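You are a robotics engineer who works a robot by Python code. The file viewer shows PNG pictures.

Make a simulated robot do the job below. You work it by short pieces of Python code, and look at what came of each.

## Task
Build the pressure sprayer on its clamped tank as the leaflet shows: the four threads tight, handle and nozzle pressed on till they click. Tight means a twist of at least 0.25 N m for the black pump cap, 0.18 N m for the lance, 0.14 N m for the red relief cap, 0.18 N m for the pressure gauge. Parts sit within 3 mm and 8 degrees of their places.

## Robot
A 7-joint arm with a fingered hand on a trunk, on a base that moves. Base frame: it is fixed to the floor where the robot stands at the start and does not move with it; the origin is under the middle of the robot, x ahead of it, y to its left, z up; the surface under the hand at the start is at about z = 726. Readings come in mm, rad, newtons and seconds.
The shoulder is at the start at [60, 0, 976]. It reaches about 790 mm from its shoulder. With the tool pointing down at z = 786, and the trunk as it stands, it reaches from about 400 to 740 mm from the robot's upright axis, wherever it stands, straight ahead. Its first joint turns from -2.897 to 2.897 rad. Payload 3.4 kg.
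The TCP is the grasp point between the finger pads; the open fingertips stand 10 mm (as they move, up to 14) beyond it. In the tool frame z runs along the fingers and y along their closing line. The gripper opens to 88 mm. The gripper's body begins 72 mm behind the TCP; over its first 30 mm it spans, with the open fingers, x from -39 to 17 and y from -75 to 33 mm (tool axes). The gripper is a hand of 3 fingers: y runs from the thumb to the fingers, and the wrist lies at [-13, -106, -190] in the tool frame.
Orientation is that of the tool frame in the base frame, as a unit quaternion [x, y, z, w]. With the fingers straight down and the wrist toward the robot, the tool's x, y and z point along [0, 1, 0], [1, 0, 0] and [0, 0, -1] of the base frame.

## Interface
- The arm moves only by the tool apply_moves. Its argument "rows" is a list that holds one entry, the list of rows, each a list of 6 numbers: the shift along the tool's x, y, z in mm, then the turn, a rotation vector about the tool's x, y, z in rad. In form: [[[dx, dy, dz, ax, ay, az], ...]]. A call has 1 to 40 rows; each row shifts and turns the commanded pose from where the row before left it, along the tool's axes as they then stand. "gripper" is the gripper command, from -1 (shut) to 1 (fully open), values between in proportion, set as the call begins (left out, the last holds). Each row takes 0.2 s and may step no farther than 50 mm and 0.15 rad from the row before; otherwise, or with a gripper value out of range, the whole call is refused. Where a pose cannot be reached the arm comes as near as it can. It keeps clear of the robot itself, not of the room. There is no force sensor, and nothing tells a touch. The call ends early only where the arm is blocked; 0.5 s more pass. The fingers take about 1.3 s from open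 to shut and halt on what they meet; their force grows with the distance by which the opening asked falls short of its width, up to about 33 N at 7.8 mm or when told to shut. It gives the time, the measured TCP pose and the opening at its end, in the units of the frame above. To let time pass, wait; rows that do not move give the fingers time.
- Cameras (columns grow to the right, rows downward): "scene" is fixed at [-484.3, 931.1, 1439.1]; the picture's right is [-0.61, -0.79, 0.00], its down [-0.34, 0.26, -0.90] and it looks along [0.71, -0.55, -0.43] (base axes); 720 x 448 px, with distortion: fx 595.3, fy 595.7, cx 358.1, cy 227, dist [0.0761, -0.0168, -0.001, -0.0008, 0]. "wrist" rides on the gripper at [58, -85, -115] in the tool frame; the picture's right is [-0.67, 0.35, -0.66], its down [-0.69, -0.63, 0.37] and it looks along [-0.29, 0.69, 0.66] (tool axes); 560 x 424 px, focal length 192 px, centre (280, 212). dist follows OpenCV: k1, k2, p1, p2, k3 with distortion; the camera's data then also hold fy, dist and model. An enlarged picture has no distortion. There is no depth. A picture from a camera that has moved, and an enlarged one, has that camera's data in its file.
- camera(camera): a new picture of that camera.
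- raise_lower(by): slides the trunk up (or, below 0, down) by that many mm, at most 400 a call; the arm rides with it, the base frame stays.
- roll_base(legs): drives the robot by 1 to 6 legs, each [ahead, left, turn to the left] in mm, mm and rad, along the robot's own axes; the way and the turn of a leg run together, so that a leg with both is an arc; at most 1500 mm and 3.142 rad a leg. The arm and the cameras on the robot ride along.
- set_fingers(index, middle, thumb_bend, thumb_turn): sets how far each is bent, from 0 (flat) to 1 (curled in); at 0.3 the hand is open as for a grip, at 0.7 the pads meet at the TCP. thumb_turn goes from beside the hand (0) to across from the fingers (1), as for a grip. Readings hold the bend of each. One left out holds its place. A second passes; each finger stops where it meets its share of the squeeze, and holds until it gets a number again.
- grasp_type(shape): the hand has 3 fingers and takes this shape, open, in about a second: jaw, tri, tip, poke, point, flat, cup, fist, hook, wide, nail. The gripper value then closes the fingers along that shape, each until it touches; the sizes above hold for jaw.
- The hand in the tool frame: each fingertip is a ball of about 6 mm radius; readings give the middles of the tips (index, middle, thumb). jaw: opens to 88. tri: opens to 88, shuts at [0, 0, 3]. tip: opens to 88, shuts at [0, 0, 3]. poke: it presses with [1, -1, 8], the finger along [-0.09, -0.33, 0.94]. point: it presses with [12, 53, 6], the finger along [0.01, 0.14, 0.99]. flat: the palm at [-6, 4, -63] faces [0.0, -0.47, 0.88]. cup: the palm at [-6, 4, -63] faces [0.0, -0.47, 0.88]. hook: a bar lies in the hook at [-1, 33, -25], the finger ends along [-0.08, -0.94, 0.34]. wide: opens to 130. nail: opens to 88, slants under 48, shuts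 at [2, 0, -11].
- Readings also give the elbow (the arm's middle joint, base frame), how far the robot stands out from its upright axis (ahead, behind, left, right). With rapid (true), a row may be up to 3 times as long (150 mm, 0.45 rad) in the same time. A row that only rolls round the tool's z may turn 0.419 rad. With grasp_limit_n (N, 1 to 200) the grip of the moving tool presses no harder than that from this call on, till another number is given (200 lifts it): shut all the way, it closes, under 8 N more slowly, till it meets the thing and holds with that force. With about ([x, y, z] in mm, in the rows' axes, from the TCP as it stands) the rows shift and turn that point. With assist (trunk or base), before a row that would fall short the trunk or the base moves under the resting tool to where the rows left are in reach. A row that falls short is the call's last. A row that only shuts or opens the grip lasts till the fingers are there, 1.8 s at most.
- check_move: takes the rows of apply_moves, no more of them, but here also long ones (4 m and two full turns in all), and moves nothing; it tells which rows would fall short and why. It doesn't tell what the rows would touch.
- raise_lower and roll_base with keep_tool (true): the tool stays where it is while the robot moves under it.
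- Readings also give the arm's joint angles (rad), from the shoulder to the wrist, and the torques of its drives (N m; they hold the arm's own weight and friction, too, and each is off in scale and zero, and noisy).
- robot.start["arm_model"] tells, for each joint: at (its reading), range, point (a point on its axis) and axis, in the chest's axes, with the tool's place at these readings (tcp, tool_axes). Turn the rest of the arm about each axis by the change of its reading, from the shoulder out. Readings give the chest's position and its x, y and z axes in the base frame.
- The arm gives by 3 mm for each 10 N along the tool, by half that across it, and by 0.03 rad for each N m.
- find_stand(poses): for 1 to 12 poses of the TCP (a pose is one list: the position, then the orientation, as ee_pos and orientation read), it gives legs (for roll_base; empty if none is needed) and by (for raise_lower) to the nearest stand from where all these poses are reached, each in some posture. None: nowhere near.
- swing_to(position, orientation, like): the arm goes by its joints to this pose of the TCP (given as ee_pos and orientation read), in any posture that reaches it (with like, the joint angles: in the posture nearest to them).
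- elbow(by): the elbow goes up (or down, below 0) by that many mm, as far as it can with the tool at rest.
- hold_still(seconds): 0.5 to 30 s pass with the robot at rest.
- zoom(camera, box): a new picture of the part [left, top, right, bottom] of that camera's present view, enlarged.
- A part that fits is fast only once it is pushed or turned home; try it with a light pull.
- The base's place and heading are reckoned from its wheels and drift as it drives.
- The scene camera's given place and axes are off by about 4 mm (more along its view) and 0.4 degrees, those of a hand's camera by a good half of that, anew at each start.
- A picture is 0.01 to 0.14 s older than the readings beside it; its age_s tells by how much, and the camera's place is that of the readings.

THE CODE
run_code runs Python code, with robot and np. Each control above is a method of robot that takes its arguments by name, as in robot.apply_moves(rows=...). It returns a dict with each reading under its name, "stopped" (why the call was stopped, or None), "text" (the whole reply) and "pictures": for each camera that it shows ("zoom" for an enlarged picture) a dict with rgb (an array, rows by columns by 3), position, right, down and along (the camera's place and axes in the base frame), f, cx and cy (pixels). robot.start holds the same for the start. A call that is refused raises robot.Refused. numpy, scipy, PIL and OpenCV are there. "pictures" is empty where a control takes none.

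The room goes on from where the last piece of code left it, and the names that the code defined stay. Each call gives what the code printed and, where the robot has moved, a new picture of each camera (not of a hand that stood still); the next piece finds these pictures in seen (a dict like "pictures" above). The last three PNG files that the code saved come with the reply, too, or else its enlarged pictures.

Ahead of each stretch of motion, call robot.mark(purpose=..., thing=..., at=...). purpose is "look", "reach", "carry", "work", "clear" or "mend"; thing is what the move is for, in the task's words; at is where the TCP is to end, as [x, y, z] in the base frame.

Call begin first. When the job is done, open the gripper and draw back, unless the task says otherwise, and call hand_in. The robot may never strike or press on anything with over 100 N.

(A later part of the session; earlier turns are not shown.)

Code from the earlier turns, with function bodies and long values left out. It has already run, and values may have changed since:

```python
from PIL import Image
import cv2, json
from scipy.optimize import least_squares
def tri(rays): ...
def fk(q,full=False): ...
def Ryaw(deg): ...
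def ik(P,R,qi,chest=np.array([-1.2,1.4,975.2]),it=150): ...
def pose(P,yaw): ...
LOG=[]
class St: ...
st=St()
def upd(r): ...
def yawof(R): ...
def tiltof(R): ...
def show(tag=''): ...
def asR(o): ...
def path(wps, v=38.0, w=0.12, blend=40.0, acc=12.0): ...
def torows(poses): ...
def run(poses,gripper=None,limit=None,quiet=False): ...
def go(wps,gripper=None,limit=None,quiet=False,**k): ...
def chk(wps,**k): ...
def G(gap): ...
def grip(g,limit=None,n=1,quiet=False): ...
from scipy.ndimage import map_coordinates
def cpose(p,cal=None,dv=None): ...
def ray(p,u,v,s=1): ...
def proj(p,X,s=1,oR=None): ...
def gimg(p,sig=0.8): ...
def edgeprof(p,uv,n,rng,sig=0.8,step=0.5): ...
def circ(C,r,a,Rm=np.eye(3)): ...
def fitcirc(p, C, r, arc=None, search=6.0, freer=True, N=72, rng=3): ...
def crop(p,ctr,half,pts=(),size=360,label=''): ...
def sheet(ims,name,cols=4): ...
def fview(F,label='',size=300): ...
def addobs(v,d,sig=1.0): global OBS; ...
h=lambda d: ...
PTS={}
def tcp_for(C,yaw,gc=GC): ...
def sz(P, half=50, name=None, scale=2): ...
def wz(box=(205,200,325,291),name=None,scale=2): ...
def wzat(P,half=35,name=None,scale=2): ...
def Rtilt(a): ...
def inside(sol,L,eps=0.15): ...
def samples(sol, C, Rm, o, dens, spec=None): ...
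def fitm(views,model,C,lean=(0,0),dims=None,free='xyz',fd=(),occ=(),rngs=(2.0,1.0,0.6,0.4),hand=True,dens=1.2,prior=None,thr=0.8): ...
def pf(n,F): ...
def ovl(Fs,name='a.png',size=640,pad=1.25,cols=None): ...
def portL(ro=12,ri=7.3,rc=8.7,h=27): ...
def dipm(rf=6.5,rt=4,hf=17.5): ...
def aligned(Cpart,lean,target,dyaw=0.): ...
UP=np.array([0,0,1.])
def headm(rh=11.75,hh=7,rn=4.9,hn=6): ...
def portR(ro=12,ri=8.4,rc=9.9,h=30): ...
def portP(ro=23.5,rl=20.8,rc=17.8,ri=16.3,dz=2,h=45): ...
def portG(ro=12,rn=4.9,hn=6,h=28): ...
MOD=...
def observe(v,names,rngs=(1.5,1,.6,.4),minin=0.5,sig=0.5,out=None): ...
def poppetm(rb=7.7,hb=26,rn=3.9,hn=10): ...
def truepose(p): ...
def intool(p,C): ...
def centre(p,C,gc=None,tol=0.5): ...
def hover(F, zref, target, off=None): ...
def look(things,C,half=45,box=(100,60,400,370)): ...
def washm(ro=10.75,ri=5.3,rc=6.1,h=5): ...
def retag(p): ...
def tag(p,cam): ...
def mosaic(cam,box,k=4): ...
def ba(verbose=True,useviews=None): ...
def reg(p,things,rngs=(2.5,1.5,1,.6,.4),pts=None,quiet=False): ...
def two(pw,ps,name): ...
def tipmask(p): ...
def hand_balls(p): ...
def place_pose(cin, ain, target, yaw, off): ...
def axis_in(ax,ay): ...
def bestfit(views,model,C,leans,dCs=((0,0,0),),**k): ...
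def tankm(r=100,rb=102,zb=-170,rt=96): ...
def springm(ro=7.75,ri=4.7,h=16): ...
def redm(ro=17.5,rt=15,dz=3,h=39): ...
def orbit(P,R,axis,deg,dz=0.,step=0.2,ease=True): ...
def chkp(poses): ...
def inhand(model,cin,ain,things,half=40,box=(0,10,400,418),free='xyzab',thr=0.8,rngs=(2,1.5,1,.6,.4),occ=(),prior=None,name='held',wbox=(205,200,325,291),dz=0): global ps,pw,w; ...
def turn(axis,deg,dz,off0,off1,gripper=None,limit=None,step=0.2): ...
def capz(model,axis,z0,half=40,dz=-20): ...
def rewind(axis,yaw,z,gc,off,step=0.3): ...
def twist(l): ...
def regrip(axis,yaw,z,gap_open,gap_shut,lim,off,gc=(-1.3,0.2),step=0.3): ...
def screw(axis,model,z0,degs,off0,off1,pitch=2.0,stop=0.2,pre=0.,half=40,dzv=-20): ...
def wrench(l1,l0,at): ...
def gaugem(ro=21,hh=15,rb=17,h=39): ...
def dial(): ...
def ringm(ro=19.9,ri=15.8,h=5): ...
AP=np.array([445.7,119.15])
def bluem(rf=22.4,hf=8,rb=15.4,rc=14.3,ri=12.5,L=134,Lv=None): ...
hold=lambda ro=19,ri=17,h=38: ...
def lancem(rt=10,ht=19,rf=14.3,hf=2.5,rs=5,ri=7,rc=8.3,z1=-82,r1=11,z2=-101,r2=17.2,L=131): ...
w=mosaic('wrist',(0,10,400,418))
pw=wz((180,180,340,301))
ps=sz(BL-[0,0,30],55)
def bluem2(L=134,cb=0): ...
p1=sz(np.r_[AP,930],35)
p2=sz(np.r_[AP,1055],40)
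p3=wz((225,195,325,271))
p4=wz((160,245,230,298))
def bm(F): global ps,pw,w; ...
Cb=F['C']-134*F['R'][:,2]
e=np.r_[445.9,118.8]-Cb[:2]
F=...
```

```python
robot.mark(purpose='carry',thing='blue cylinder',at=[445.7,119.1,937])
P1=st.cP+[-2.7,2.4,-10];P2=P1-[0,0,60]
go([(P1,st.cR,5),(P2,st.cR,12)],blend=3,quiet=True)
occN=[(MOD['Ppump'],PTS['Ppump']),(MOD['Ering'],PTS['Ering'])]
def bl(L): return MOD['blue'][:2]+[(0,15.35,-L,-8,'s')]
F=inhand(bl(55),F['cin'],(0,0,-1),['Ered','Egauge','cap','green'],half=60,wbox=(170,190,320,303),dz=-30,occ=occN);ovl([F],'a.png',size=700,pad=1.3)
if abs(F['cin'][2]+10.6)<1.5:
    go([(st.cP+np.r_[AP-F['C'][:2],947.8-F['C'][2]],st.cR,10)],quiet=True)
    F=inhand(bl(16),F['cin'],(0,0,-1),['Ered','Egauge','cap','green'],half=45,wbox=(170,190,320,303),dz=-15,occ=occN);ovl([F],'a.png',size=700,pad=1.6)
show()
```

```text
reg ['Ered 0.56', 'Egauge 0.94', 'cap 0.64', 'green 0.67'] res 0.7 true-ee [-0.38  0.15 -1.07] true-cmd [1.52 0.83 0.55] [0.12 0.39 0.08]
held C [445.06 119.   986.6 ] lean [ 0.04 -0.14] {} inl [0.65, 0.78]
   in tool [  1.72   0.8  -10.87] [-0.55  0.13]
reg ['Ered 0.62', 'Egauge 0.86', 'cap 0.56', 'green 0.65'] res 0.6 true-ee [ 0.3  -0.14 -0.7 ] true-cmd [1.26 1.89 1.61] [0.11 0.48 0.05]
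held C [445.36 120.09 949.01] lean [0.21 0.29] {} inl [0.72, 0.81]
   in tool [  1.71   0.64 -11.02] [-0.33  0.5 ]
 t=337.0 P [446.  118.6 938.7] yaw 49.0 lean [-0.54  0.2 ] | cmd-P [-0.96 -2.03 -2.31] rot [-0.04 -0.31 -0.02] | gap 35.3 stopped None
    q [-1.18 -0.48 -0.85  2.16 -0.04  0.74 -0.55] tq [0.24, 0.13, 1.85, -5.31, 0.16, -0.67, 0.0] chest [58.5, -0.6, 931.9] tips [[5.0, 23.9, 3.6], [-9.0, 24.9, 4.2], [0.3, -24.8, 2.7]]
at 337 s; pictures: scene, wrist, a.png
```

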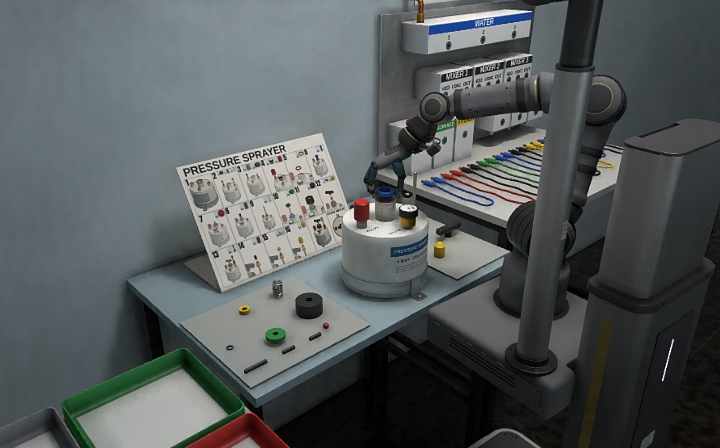

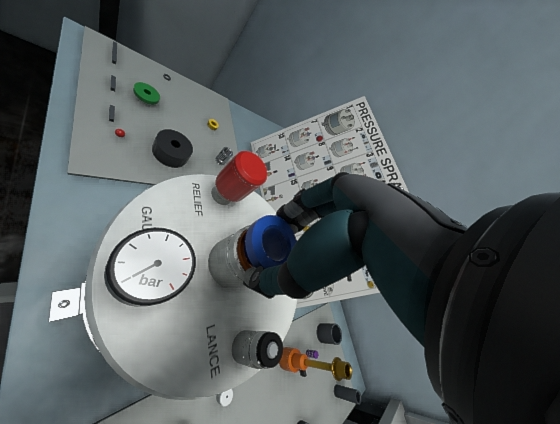

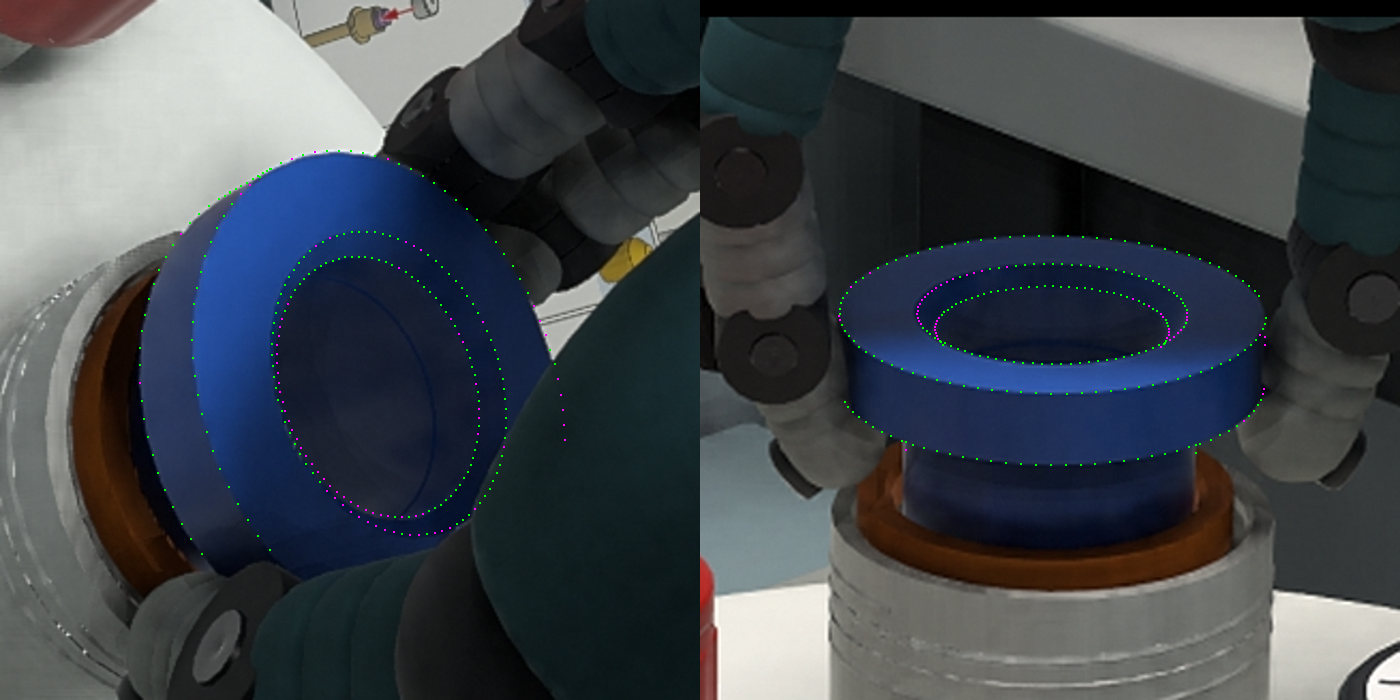

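```python
go([(st.cP+[0.3,-0.8,-2.3],st.cR,3)],quiet=True)
robot.mark(purpose='clear',thing='blue cylinder',at=st.cP.tolist())
grip(G(54))
w=mosaic('wrist',(0,10,400,418));reg(w,['Ered','Egauge','cap','green']);pw=wz((180,185,340,306));pw['dv']=w['dv'];ps=sz(np.r_[AP,925],40)
F=fitm([pw,ps],MOD['blue'][:2],np.r_[AP,937],free='xyzab');pf('blue',F);ovl([F],'a.png',pad=1.6)
pb=wzat(PTS['ball'],22,'b.png')
```

```text
t=338.8 P [447.  116.9 936.2] yaw 49.0 lean [-0.54  0.2 ] | cmd-P [-1.66 -1.13 -2.11] rot [-0.04 -0.31 -0.02] | gap 55.8 stopped None
    q [-1.19 -0.48 -0.86  2.16 -0.04  0.73 -0.56] tq [0.13, 0.2, 1.95, -5.37, 0.14, -0.54, 0.02] chest [58.4, -0.6, 931.9] tips [[5.3, 32.5, 3.6], [-9.5, 33.0, 4.1], [0.1, -34.2, 3.3]]
reg ['Ered 0.66', 'Egauge 0.90', 'cap 0.59', 'green 0.63'] res 0.5 true-ee [ 0.35  0.76 -0.8 ] true-cmd [2.01 1.89 1.32] [0.13 0.41 0.05]
blue C [445.9  118.68 937.  ] lean [0.02 0.22] {} inl [0.66, 0.86]
at 339 s; pictures: scene, wrist, a.png, b.png
```

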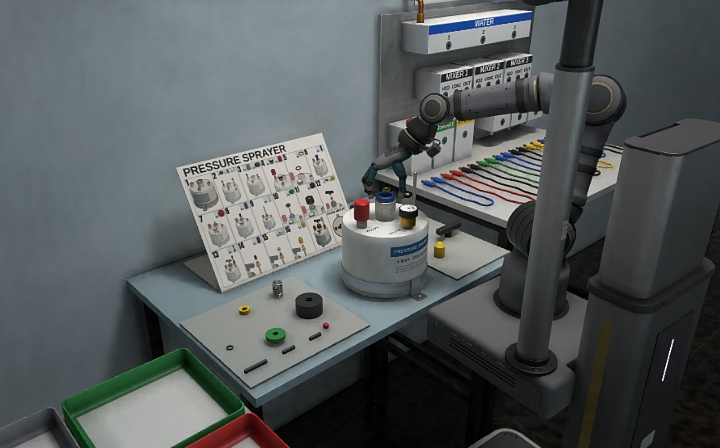

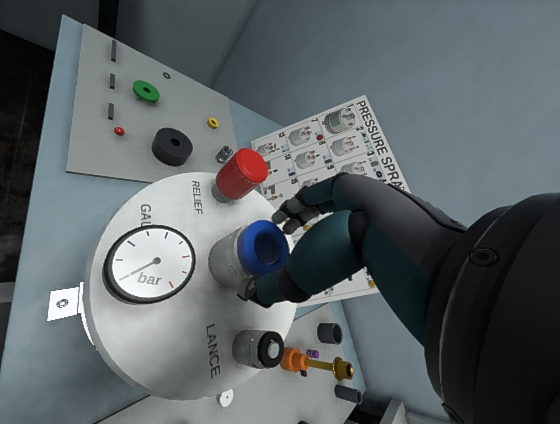

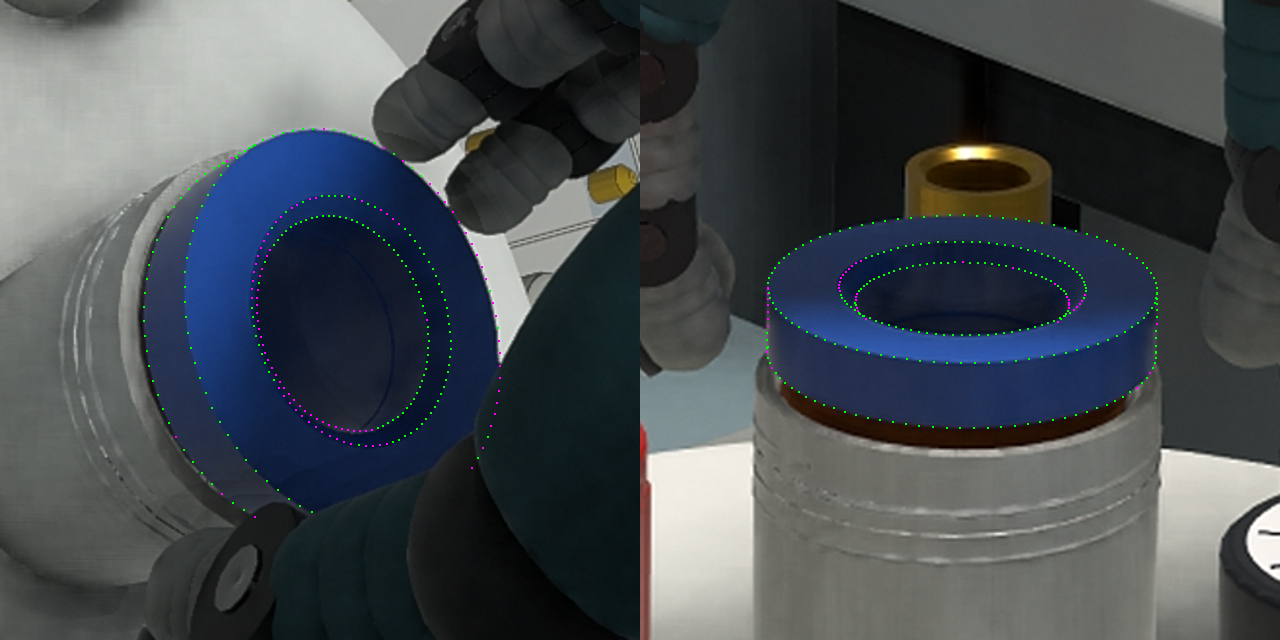

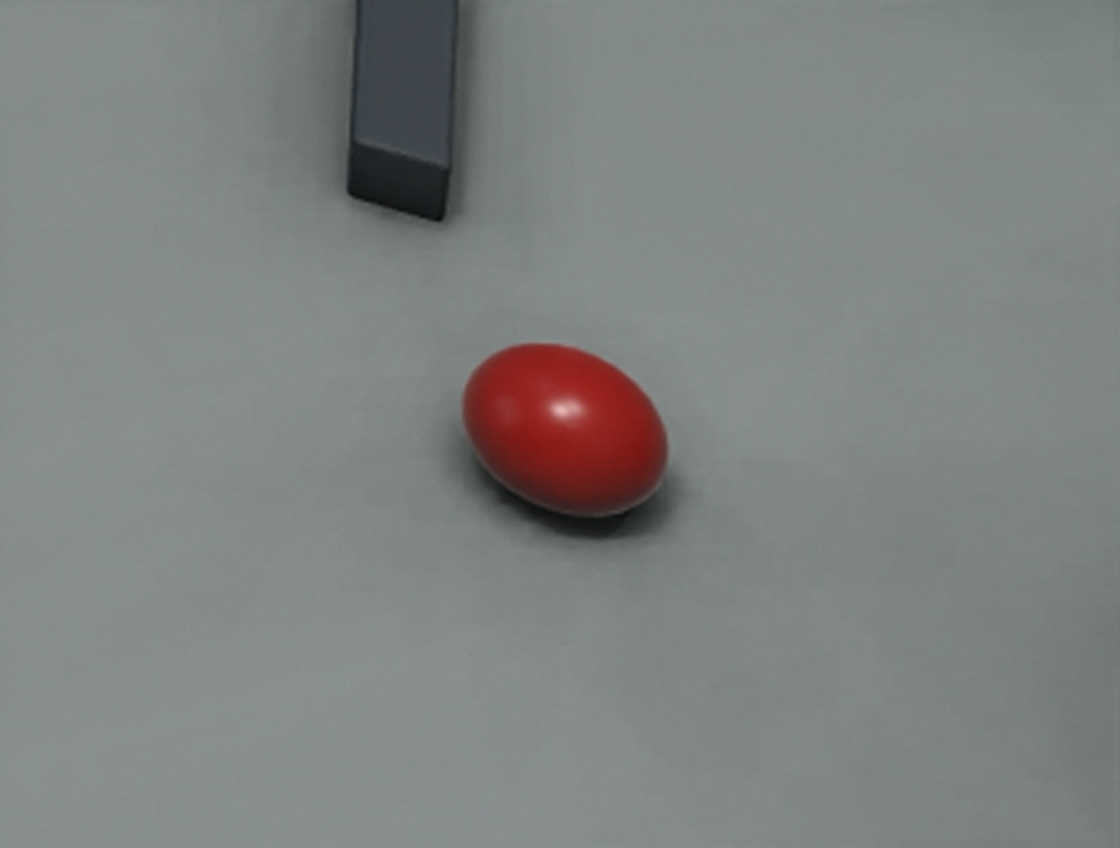

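```python
PTS['Eblue']=F['C'].copy();MOD['Eblue']=MOD['blue'][:2]
BA=PTS['ball'].copy()
T=tcp_for(BA,49,np.array([-1.5,0.5,3.0]))-[1.3,1.0,0.8]
wps=[(st.cP+[0,0,32],49,15),((405,230,968),49),((362,335,850),49),(T+[0,0,45],49),(T+[0,0,14],49,15)]
chk(wps)
robot.mark(purpose='reach',thing='red ball',at=T.tolist())
pp=path(wps);run(pp[:4],quiet=True) if False else None
run(pp,gripper=G(50))
w=mosaic('wrist',(0,10,400,418));reg(w,['cap','green','yellow'])
pw=wz((225,215,305,276),'a.png');pw['dv']=w['dv'];ps=sz(BA,25,'b.png')
```

```text
16 every row is in reach
fingertips at the last pose, as now bent (base frame): [[372.0, 380.0, 747.0], [383.0, 371.0, 747.0], [332.0, 327.0, 748.0]]
 t=342.6 P [354.4 353.3 752.8] yaw 49.0 lean [0.4  0.09] | cmd-P [-0.72 -1.46 -2.88] rot [ 0.09 -0.4  -0.04] | gap 50.6 stopped None
    q [-1.27  0.29 -0.3   2.22 -0.14  0.    0.29] tq [0.53, -4.58, -0.36, -4.5, -0.03, -0.67, -0.01] chest [58.4, -0.1, 931.7] tips [[4.6, 30.7, 4.5], [-9.1, 31.1, 2.7], [0.4, -32.0, 3.2]]
reg ['cap 0.15', 'green 0.76', 'yellow 0.00'] res 0.1 true-ee [ 0.01 -0.43 -0.99] true-cmd [0.72 1.03 1.89] [-0.09  0.33  0.1 ]
at 343 s; pictures: scene, wrist, a.png, b.png
```

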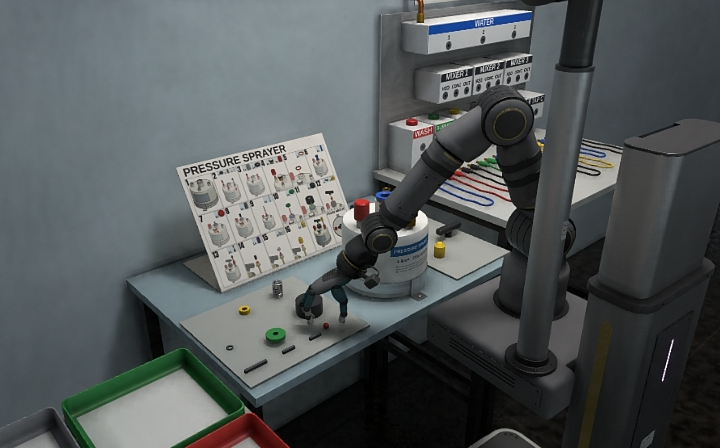

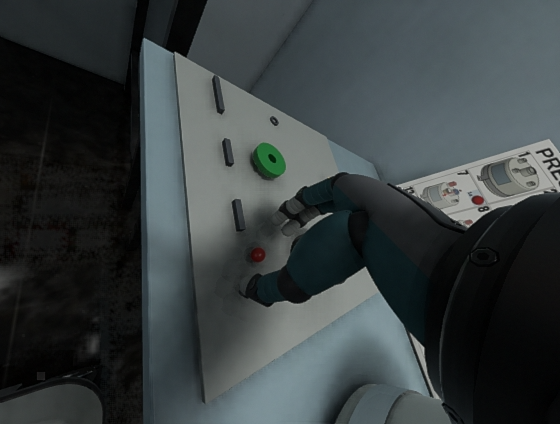

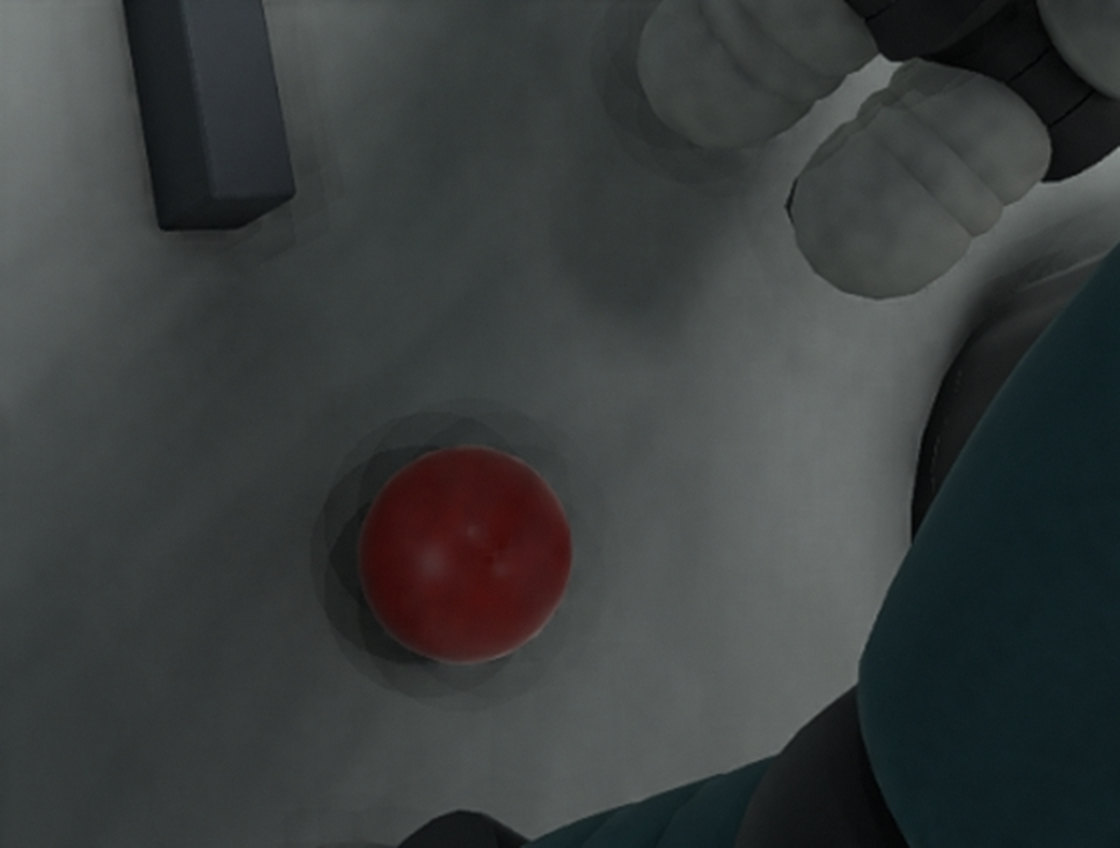

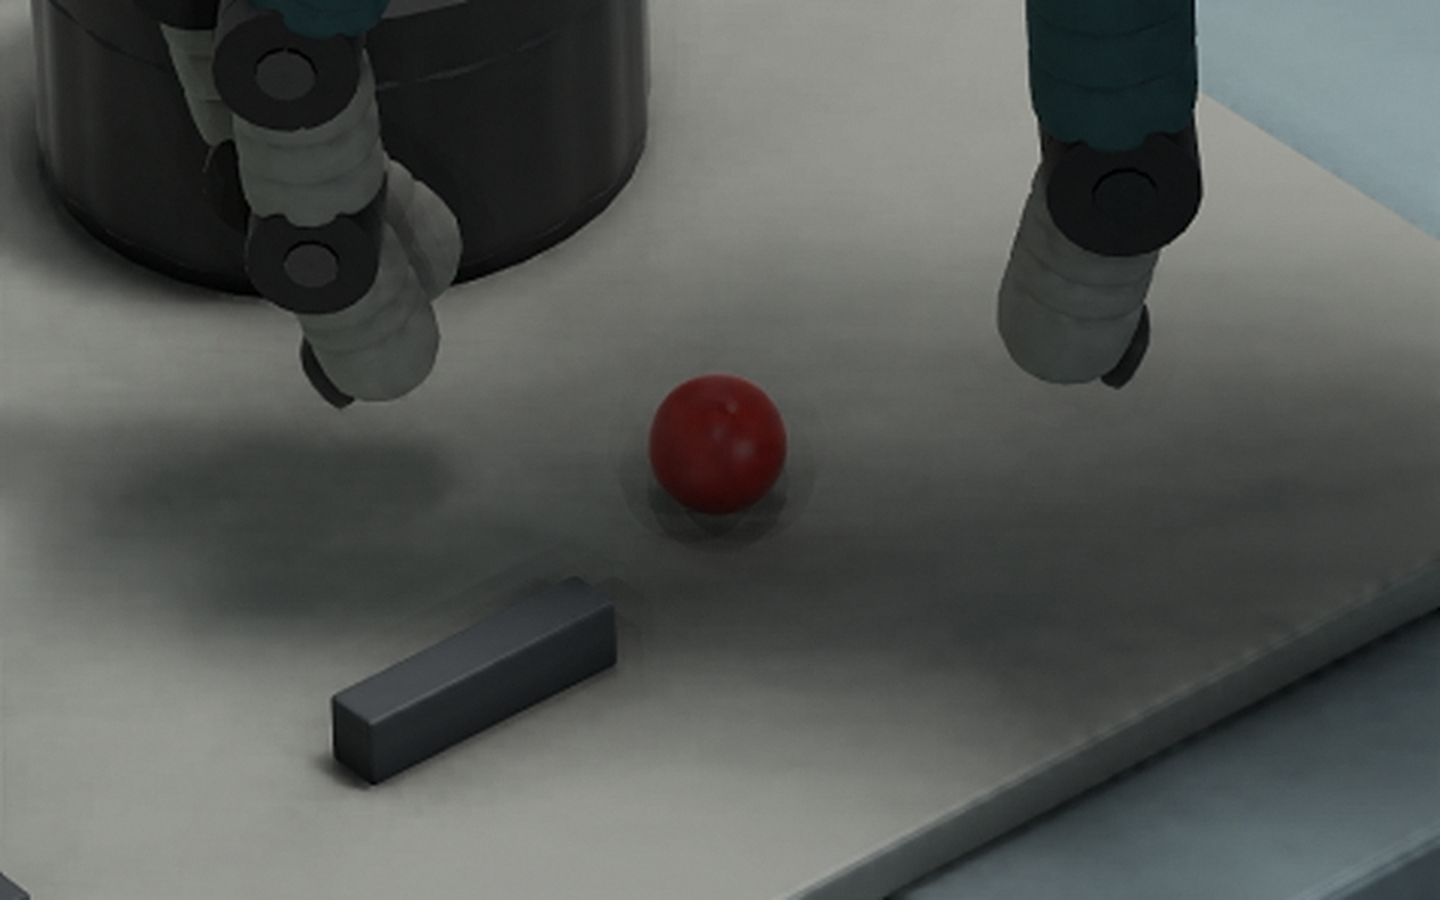

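```python
def ballfit(views,C,r=6.25,fr=False,show_=None):
    C=np.array(C,float);x=np.r_[C,r]
    for rg in (3,1.5,0.8):
        data=[]
        for p in views:
            o,Rc=cpose(p);a=x[:3]-o;D=np.linalg.norm(a);a/=D;e1=np.cross(a,UP);e1/=np.linalg.norm(e1);e2=np.cross(a,e1)
            th=np.linspace(0,2*np.pi,90,endpoint=False);U=np.cos(th)[:,None]*e1+np.sin(th)[:,None]*e2
            rr=x[3]+np.linspace(-rg,rg,41);X=x[:3]+U[:,None]*rr[None,:,None];uv=proj(p,X)
            im=p['rgb'].astype(float);red=cv2.GaussianBlur((im[...,0]-im[...,1])/(im[...,0]+im[...,1]+12),(0,0),0.7)
            v=map_coordinates(red,[uv[...,1],uv[...,0]],order=1);ok=(v[:,0]>0.25)&(v[:,-1]<0.1)
            lum=cv2.GaussianBlur(im[...,0]-im[...,1],(0,0),0.7);vv=map_coordinates(lum,[uv[...,1],uv[...,0]],order=1);i=np.diff(vv,axis=1).argmin(1)
            E=(X[np.arange(90),i]+X[np.arange(90),i+1])/2;dirs=E-o;dirs/=np.linalg.norm(dirs,axis=1)[:,None];data.append((o,dirs[ok],proj(p,E)[ok]))
        def f(y):
            return np.concatenate([np.linalg.norm(np.cross(y[:3]-o,d),axis=1)-(y[3] if fr else r) for o,d,_ in data]+[[0.001*(y[3]-r)]])
        x=least_squares(f,x,loss='cauchy',f_scale=0.15).x
    if show_: sheet([crop(p,proj(p,x[:3]),p['f']*22/np.linalg.norm(x[:3]-cpose(p)[0]),[d[2]],640) for p,d in zip(views,data)],show_,len(views))
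    print('ball',x[:3],'r %.2f'%x[3],[len(d[1]) for d in data],'rms %.2f'%np.sqrt(np.mean(f(x)**2)));return x[:3]
reg(w,['green'],pts={});pw['dv']=w['dv']
C=ballfit([pw,ps],BA,fr=True,show_='a.png');print(intool(pw,C))
C1=ballfit([pw],BA,r=6.0);C2=ballfit([ps],BA,r=6.0)
print(np.array([l['fingertips'] for l in LOG[-60:] if l['shape']=='jaw']).mean(0))
```

```text
reg ['green 0.76'] res 0.1 true-ee [ 0.01 -0.43 -0.99] true-cmd [0.72 1.03 1.89] [-0.09  0.33  0.1 ]
ball [356.55 352.17 733.73] r 6.35 [90, 90] rms 0.07
[-2.13  0.96 18.07]
ball [350.65 350.71 741.62] r 6.00 [90] rms 0.03
ball [312.99 381.95 770.12] r 6.00 [90] rms 0.06
[[  5.36  26.96   3.54]
 [ -9.33  27.29   3.43]
 [ -0.08 -27.44   2.52]]
at 343 s; pictures: a.png
```

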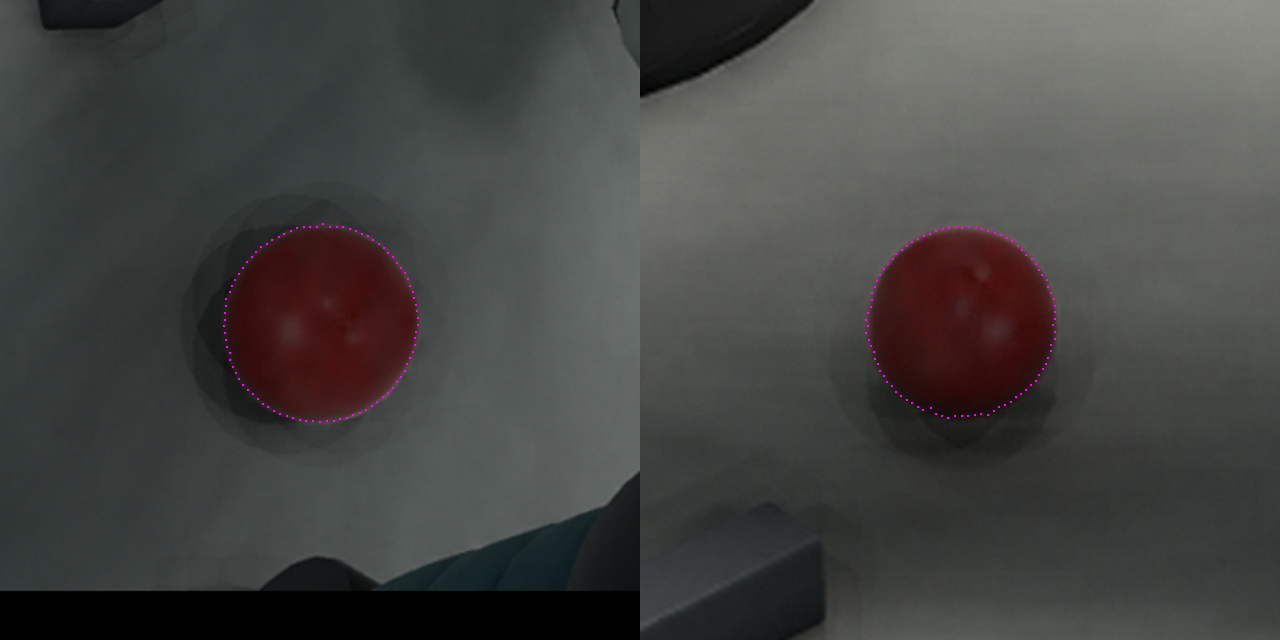

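```python
BA=C.copy();d=st.cR@(np.array([-2.13,0.96,18.07])-np.array([-1.9,1.3,2.9]))
l0=LOG[-1]
go([(st.cP+d,49,2.6)],gripper=G(19),limit=5)
print(wrench(LOG[-1],l0,st.P)[0])
def ballnow(C,things=('green',),name='a.png'):
    global w,pw,ps
    w=mosaic('wrist',(0,10,400,418));reg(w,list(things));pw=wz((232,212,312,273));pw['dv']=w['dv'];ps=sz(C,22)
    C=ballfit([pw,ps],C,r=6.35,show_=name);print('in tool',intool(pw,C),'t',st.r['time']);return C
C=ballnow(BA)
```

```text
t=344.3 P [353.4 352.3 736.4] yaw 49.0 lean [0.4  0.09] | cmd-P [ 0.24 -0.87 -1.65] rot [ 0.09 -0.4  -0.04] | gap 18.8 stopped None
    q [-1.27  0.34 -0.3   2.23 -0.13 -0.05  0.29] tq [0.6, -5.22, -0.68, -3.49, -0.02, -0.66, 0.01] chest [58.6, 0.9, 930.6] tips [[4.6, 14.8, 2.8], [-9.5, 15.3, 2.4], [0.7, -16.0, 2.7]]
[-3.69 -5.08  2.26  0.67 -0.81 -0.23]
reg ['green 0.76'] res 0.2 true-ee [-0.12  0.56 -0.3 ] true-cmd [-0.36  1.43  1.35] [-0.19  0.21  0.02]
ball [356.57 352.12 733.64] r 6.35 [81, 78] rms 0.12
in tool [-2.97  1.61  2.46] t 344.3
at 344 s; pictures: scene, wrist, a.png
```

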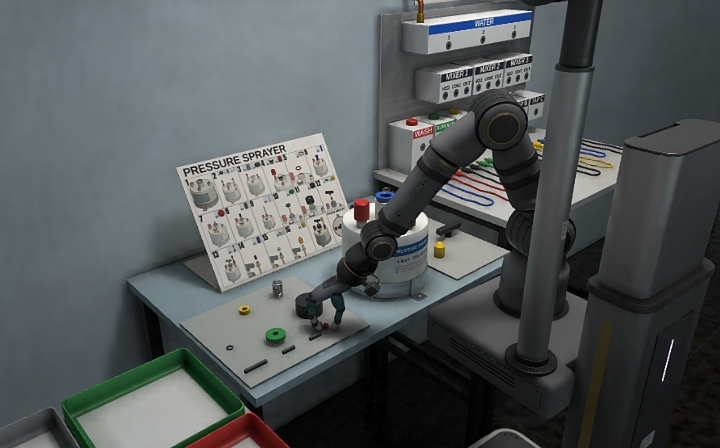

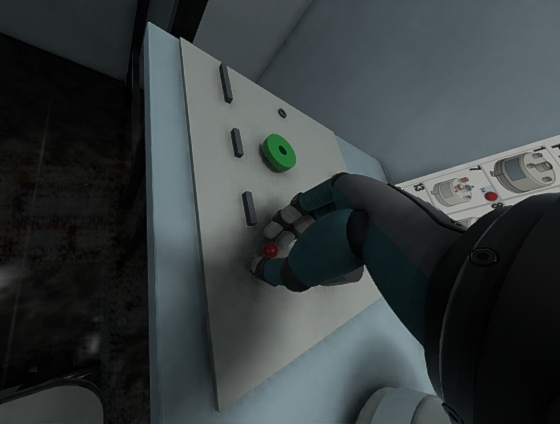

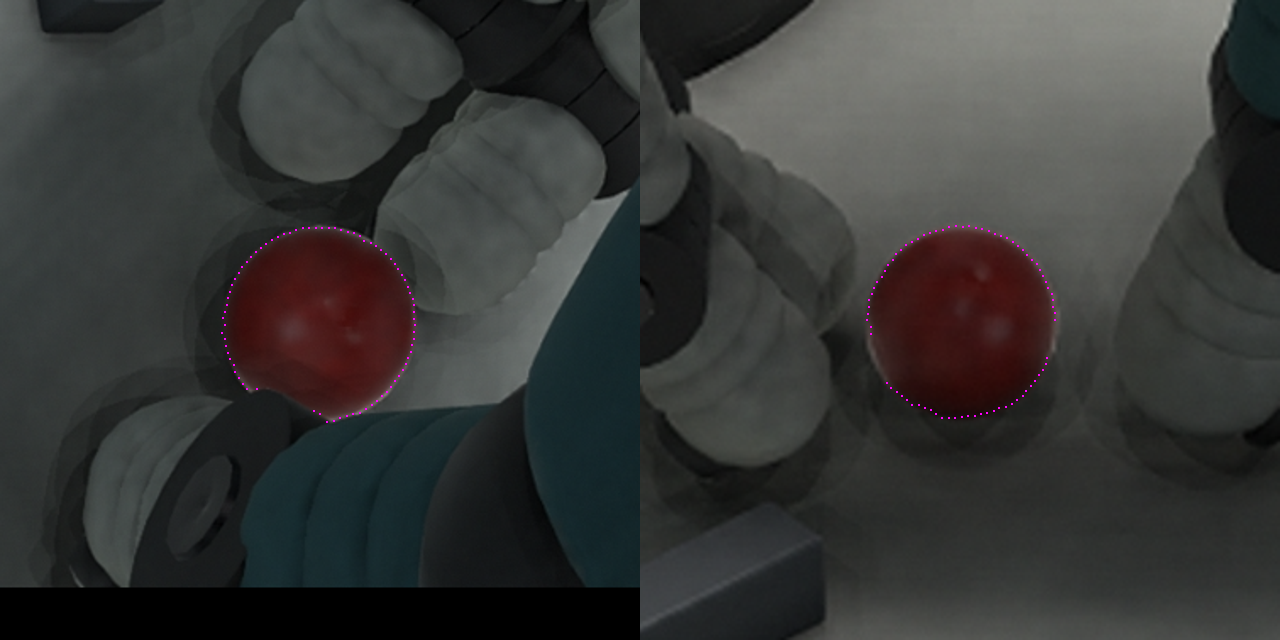

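```python
P1=st.cP+st.cR@np.array([-1.1,0.2,0.7])
run([(P1,st.cR)]*2,quiet=True)
grip(G(6.6),limit=5)
C=ballnow(C,name='b.png')
go([(st.cP+[0,0,7],49,3)],quiet=True)
C=ballnow(C+[0,0,6]);show()
```

```text
t=345.8 P [354.5 351.6 735.6] yaw 49.0 lean [0.4  0.09] | cmd-P [ 0.1  -0.74 -1.55] rot [ 0.09 -0.4  -0.04] | gap 9.0 stopped None
    q [-1.26  0.34 -0.29  2.22 -0.13 -0.05  0.29] tq [-0.26, -4.97, -0.88, -3.76, 0.02, -0.45, 0.01] chest [58.6, 0.8, 930.6] tips [[6.2, 10.8, 2.1], [-8.9, 8.4, 2.7], [0.7, -9.9, 2.4]]
reg ['green 0.79'] res 0.2 true-ee [-0.33  0.38  0.36] true-cmd [-0.42  1.12  1.91] [-0.21  0.37  0.01]
ball [356.38 352.45 733.56] r 6.35 [55, 58] rms 0.21
in tool [-1.37  1.82  2.38] t 345.8
reg ['green 0.78'] res 0.1 true-ee [-0.05  0.17  0.31] true-cmd [-0.05  1.11  0.37] [-0.11  0.41  0.08]
ball [356.67 352.14 738.83] r 6.35 [50, 54] rms 0.13
in tool [-1.5   1.53  2.56] t 346.8
 t=346.8 P [354.6 351.8 741.1] yaw 49.0 lean [0.4  0.09] | cmd-P [-0.   -0.94 -0.05] rot [ 0.09 -0.4  -0.04] | gap 7.8 stopped None
    q [-1.26  0.33 -0.29  2.23 -0.14 -0.03  0.29] tq [-0.14, -5.19, -0.81, -3.83, 0.01, -0.53, 0.02] chest [58.6, 0.8, 930.6] tips [[5.7, 10.2, 2.5], [-8.9, 8.4, 2.7], [0.7, -9.9, 2.4]]
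at 347 s; pictures: scene, wrist, b.png, a.png
```

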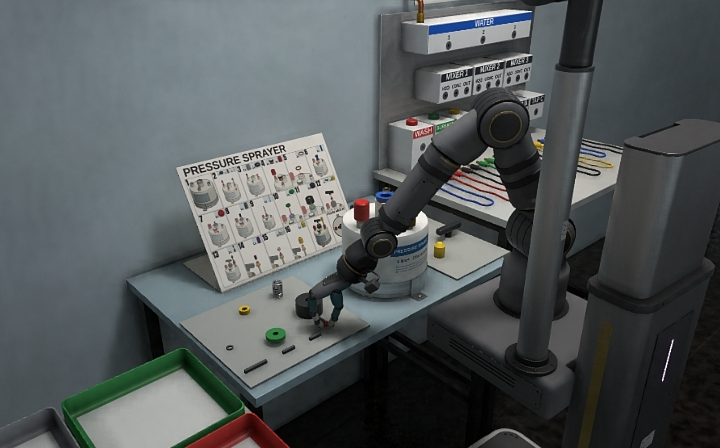

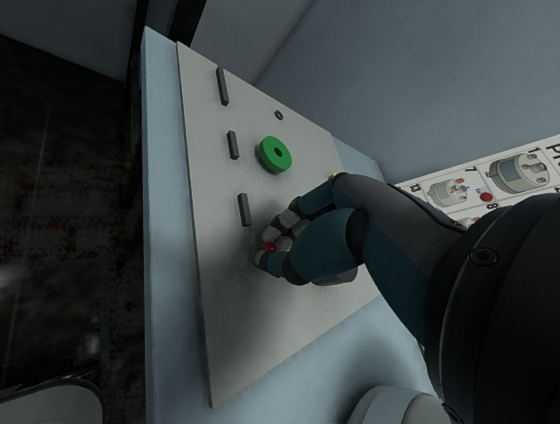

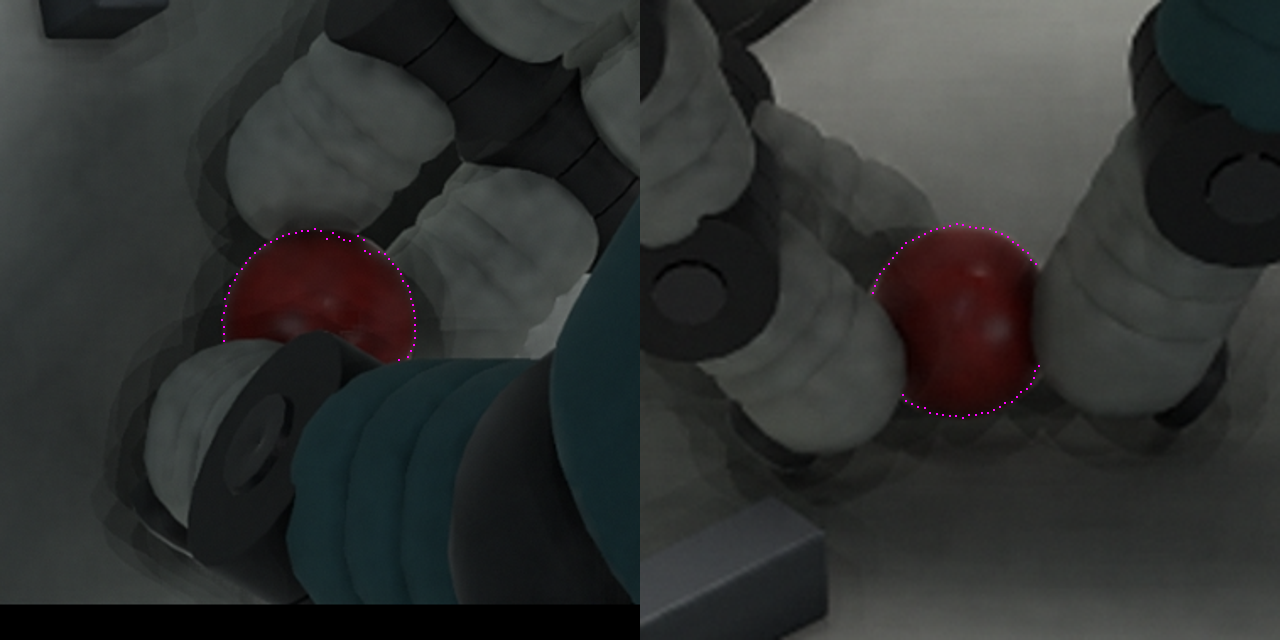

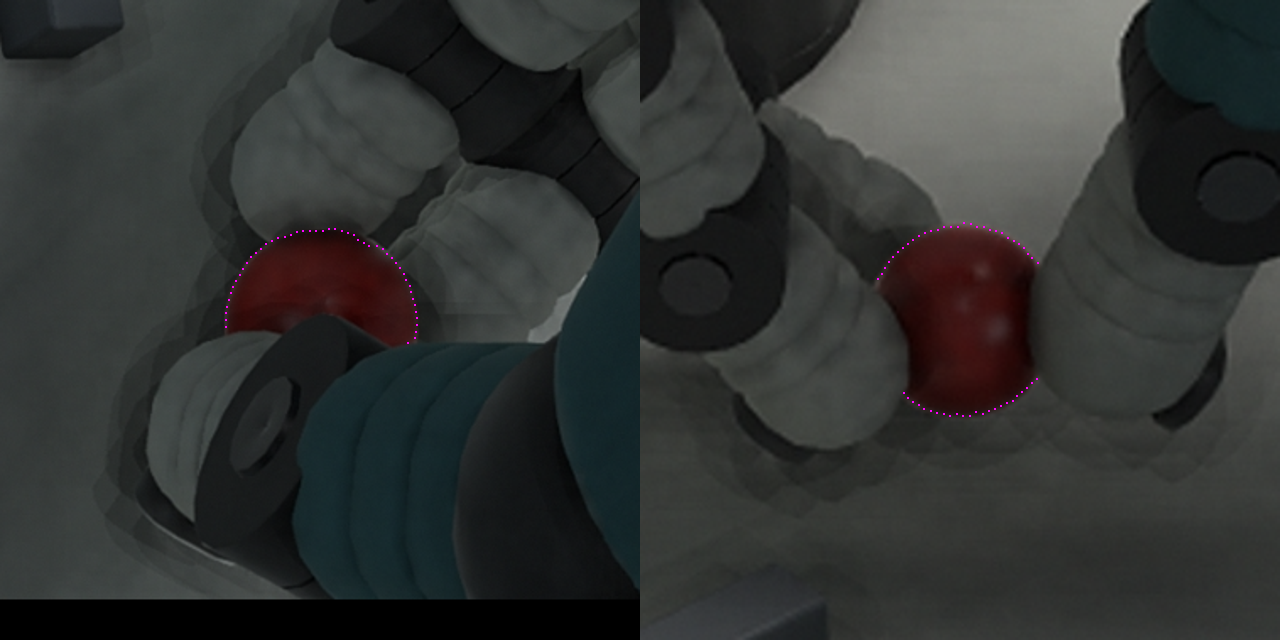

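```python
upd(robot.hold_still(seconds=1.5));C=ballnow(C);show()
```

```text
reg ['green 0.80'] res 0.1 true-ee [0.03 0.22 0.41] true-cmd [0.04 1.16 0.56] [-0.11  0.41  0.08]
ball [356.8  351.72 739.33] r 6.35 [54, 56] rms 0.16
in tool [-1.84  1.21  2.26] t 348.3
 t=348.3 P [354.6 351.8 741.2] yaw 49.0 lean [0.4  0.09] | cmd-P [-0.   -0.94 -0.15] rot [ 0.09 -0.4  -0.04] | gap 8.9 stopped None
    q [-1.26  0.33 -0.29  2.23 -0.14 -0.03  0.29] tq [0.09, -4.98, -0.82, -4.08, 0.03, -0.66, 0.02] chest [58.6, 0.9, 930.6] tips [[5.7, 10.2, 2.5], [-8.9, 8.4, 2.7], [-1.2, -10.4, 2.4]]
at 348 s; pictures: scene, wrist, a.png
```

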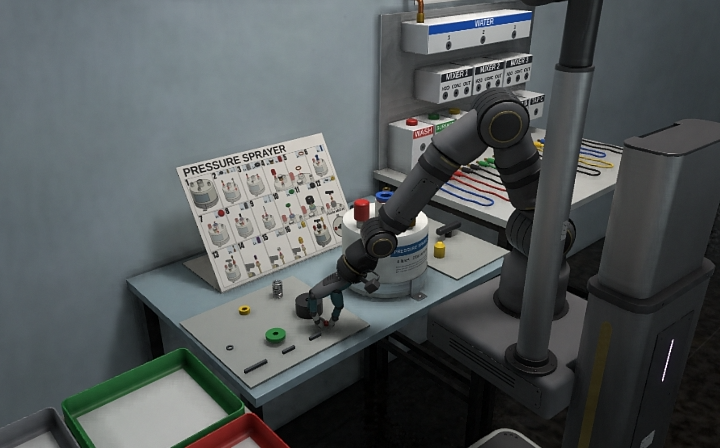

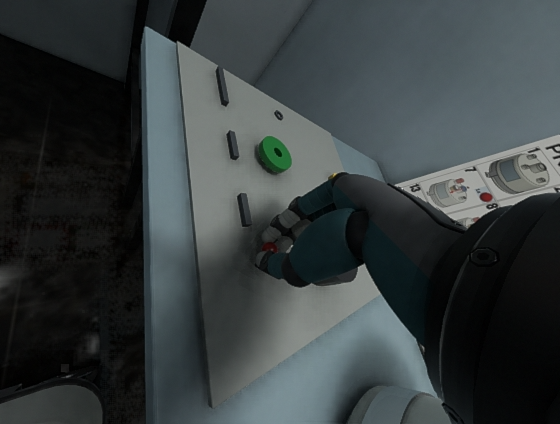

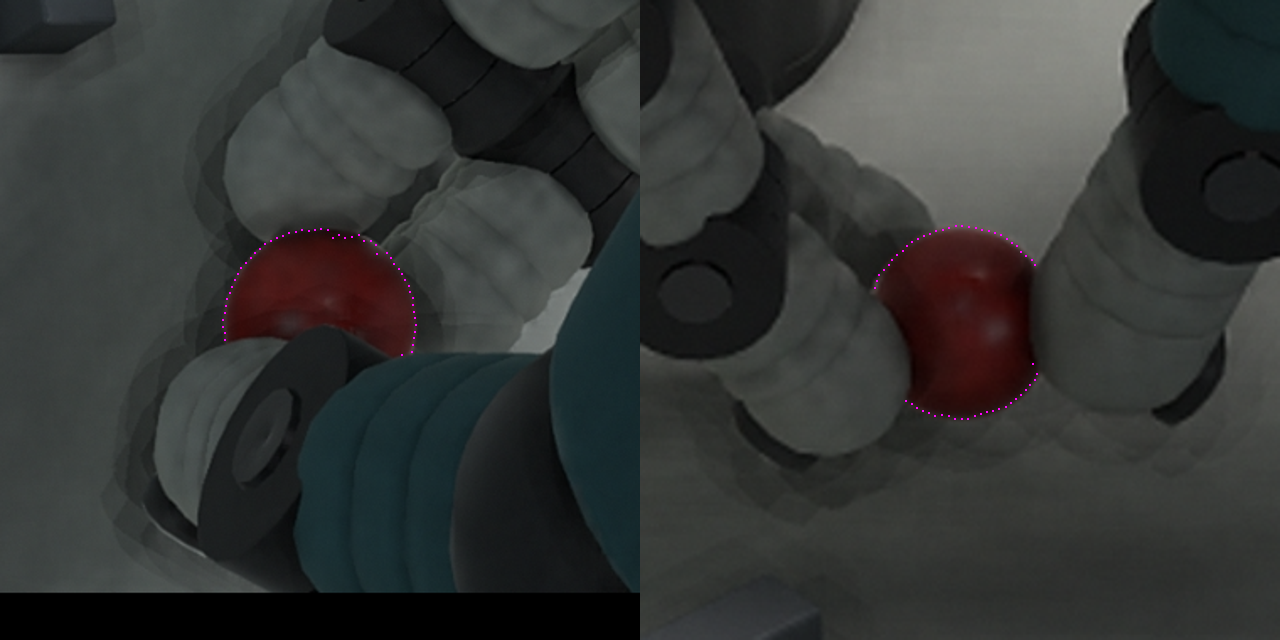

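```python
AB=PTS['Eblue'][:2].copy()
H=tcp_for(np.r_[AB,945.5],49,np.array([-1.9,1.2,2.2]))-[1.6,1.4,1.2]
wps=[(st.cP+[0,0,60],49,20),((372,315,915),49,32),((415,215,978),49,32),(H+[0,0,24],49,30),(H,49,10)]
chk(wps)
robot.mark(purpose='carry',thing='red ball',at=H.tolist())
go(wps)
C=ballnow(np.r_[AB,945.5],things=('Ered','Egauge','cap','green','Eblue'))
```

```text
19 every row is in reach
fingertips at the last pose, as now bent (base frame): [[447.0, 129.0, 945.0], [457.0, 119.0, 945.0], [438.0, 110.0, 946.0]]
 t=352.6 P [443.  118.  949.1] yaw 49.0 lean [0.4  0.09] | cmd-P [-0.92 -0.38 -2.6 ] rot [ 0.09 -0.4  -0.04] | gap 7.8 stopped None
    q [-1.23 -0.51 -0.87  2.13 -0.09  0.79 -0.49] tq [0.16, 0.68, 1.94, -4.97, 0.13, -0.65, -0.01] chest [59.6, -0.6, 929.9] tips [[5.7, 10.2, 2.5], [-8.9, 8.4, 2.7], [-0.4, -10.0, 2.7]]
reg ['Ered 0.60', 'Egauge 0.90', 'cap 0.60', 'green 0.69', 'Eblue 0.69'] res 1.4 true-ee [ 1.35 -0.16 -0.06] true-cmd [2.27 0.22 2.54] [-0.03  0.45  0.09]
ball [446.01 117.34 946.81] r 6.35 [50, 31] rms 0.35
in tool [-1.59  0.72  2.21] t 352.6
at 353 s; pictures: scene, wrist, a.png
```

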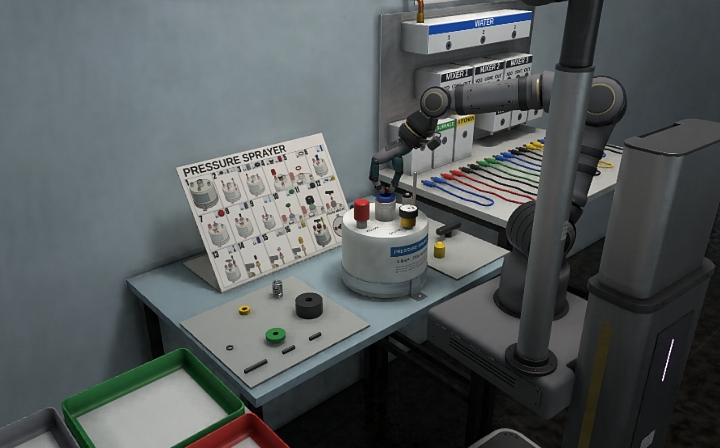

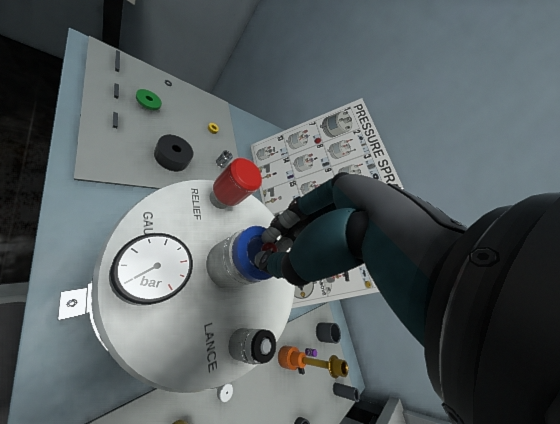

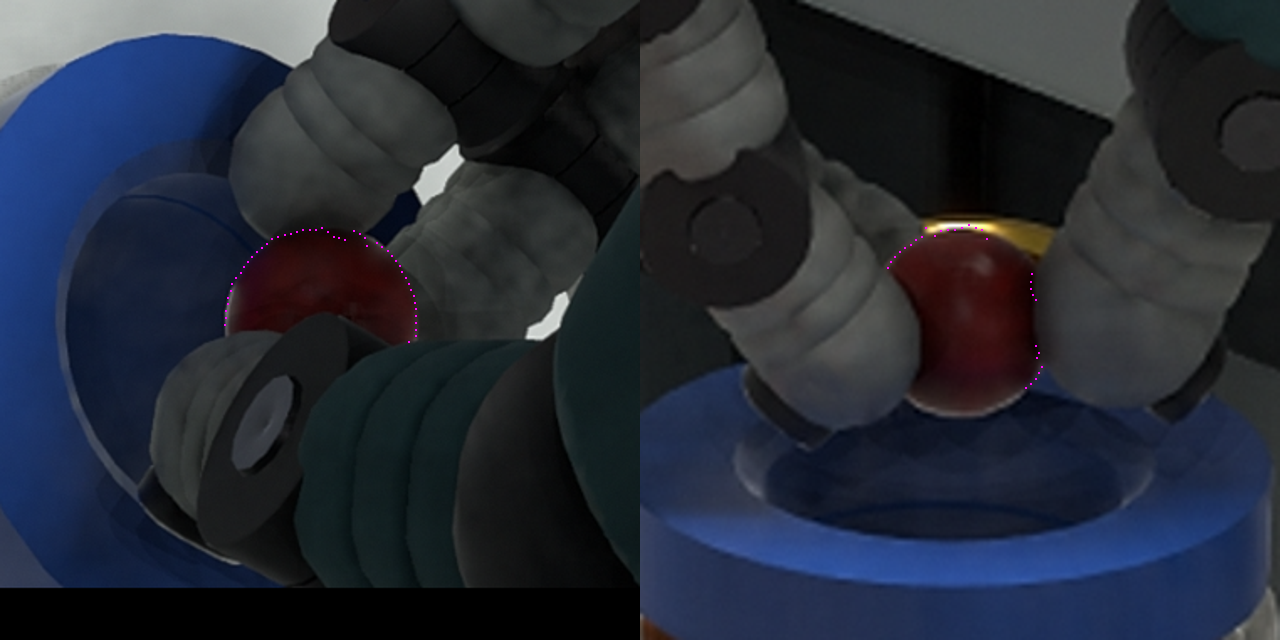

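```python
robot.mark(purpose='clear',thing='red ball',at=st.cP.tolist())
grip(G(24),limit=10)
p1=wz((225,205,315,273));p2=sz(np.r_[AB,935],35);p3=sz(PTS['springL']-[0,0,15],30);p4=wzat(PTS['springL']-[0,0,15],20)
sheet([Image.fromarray(p['rgb']).resize((720,480)) for p in (p1,p2,p3,p4)],'a.png',2)
```

```text
t=353.8 P [443.  118.  949.1] yaw 49.0 lean [0.4  0.09] | cmd-P [-0.92 -0.38 -2.6 ] rot [ 0.09 -0.4  -0.04] | gap 23.0 stopped None
    q [-1.23 -0.51 -0.87  2.13 -0.09  0.79 -0.49] tq [0.28, 0.23, 2.02, -5.32, 0.14, -0.55, 0.01] chest [59.5, -0.7, 929.9] tips [[5.4, 17.3, 2.7], [-9.0, 17.5, 3.5], [-1.9, -17.3, 2.4]]
at 354 s; pictures: scene, wrist, a.png
```

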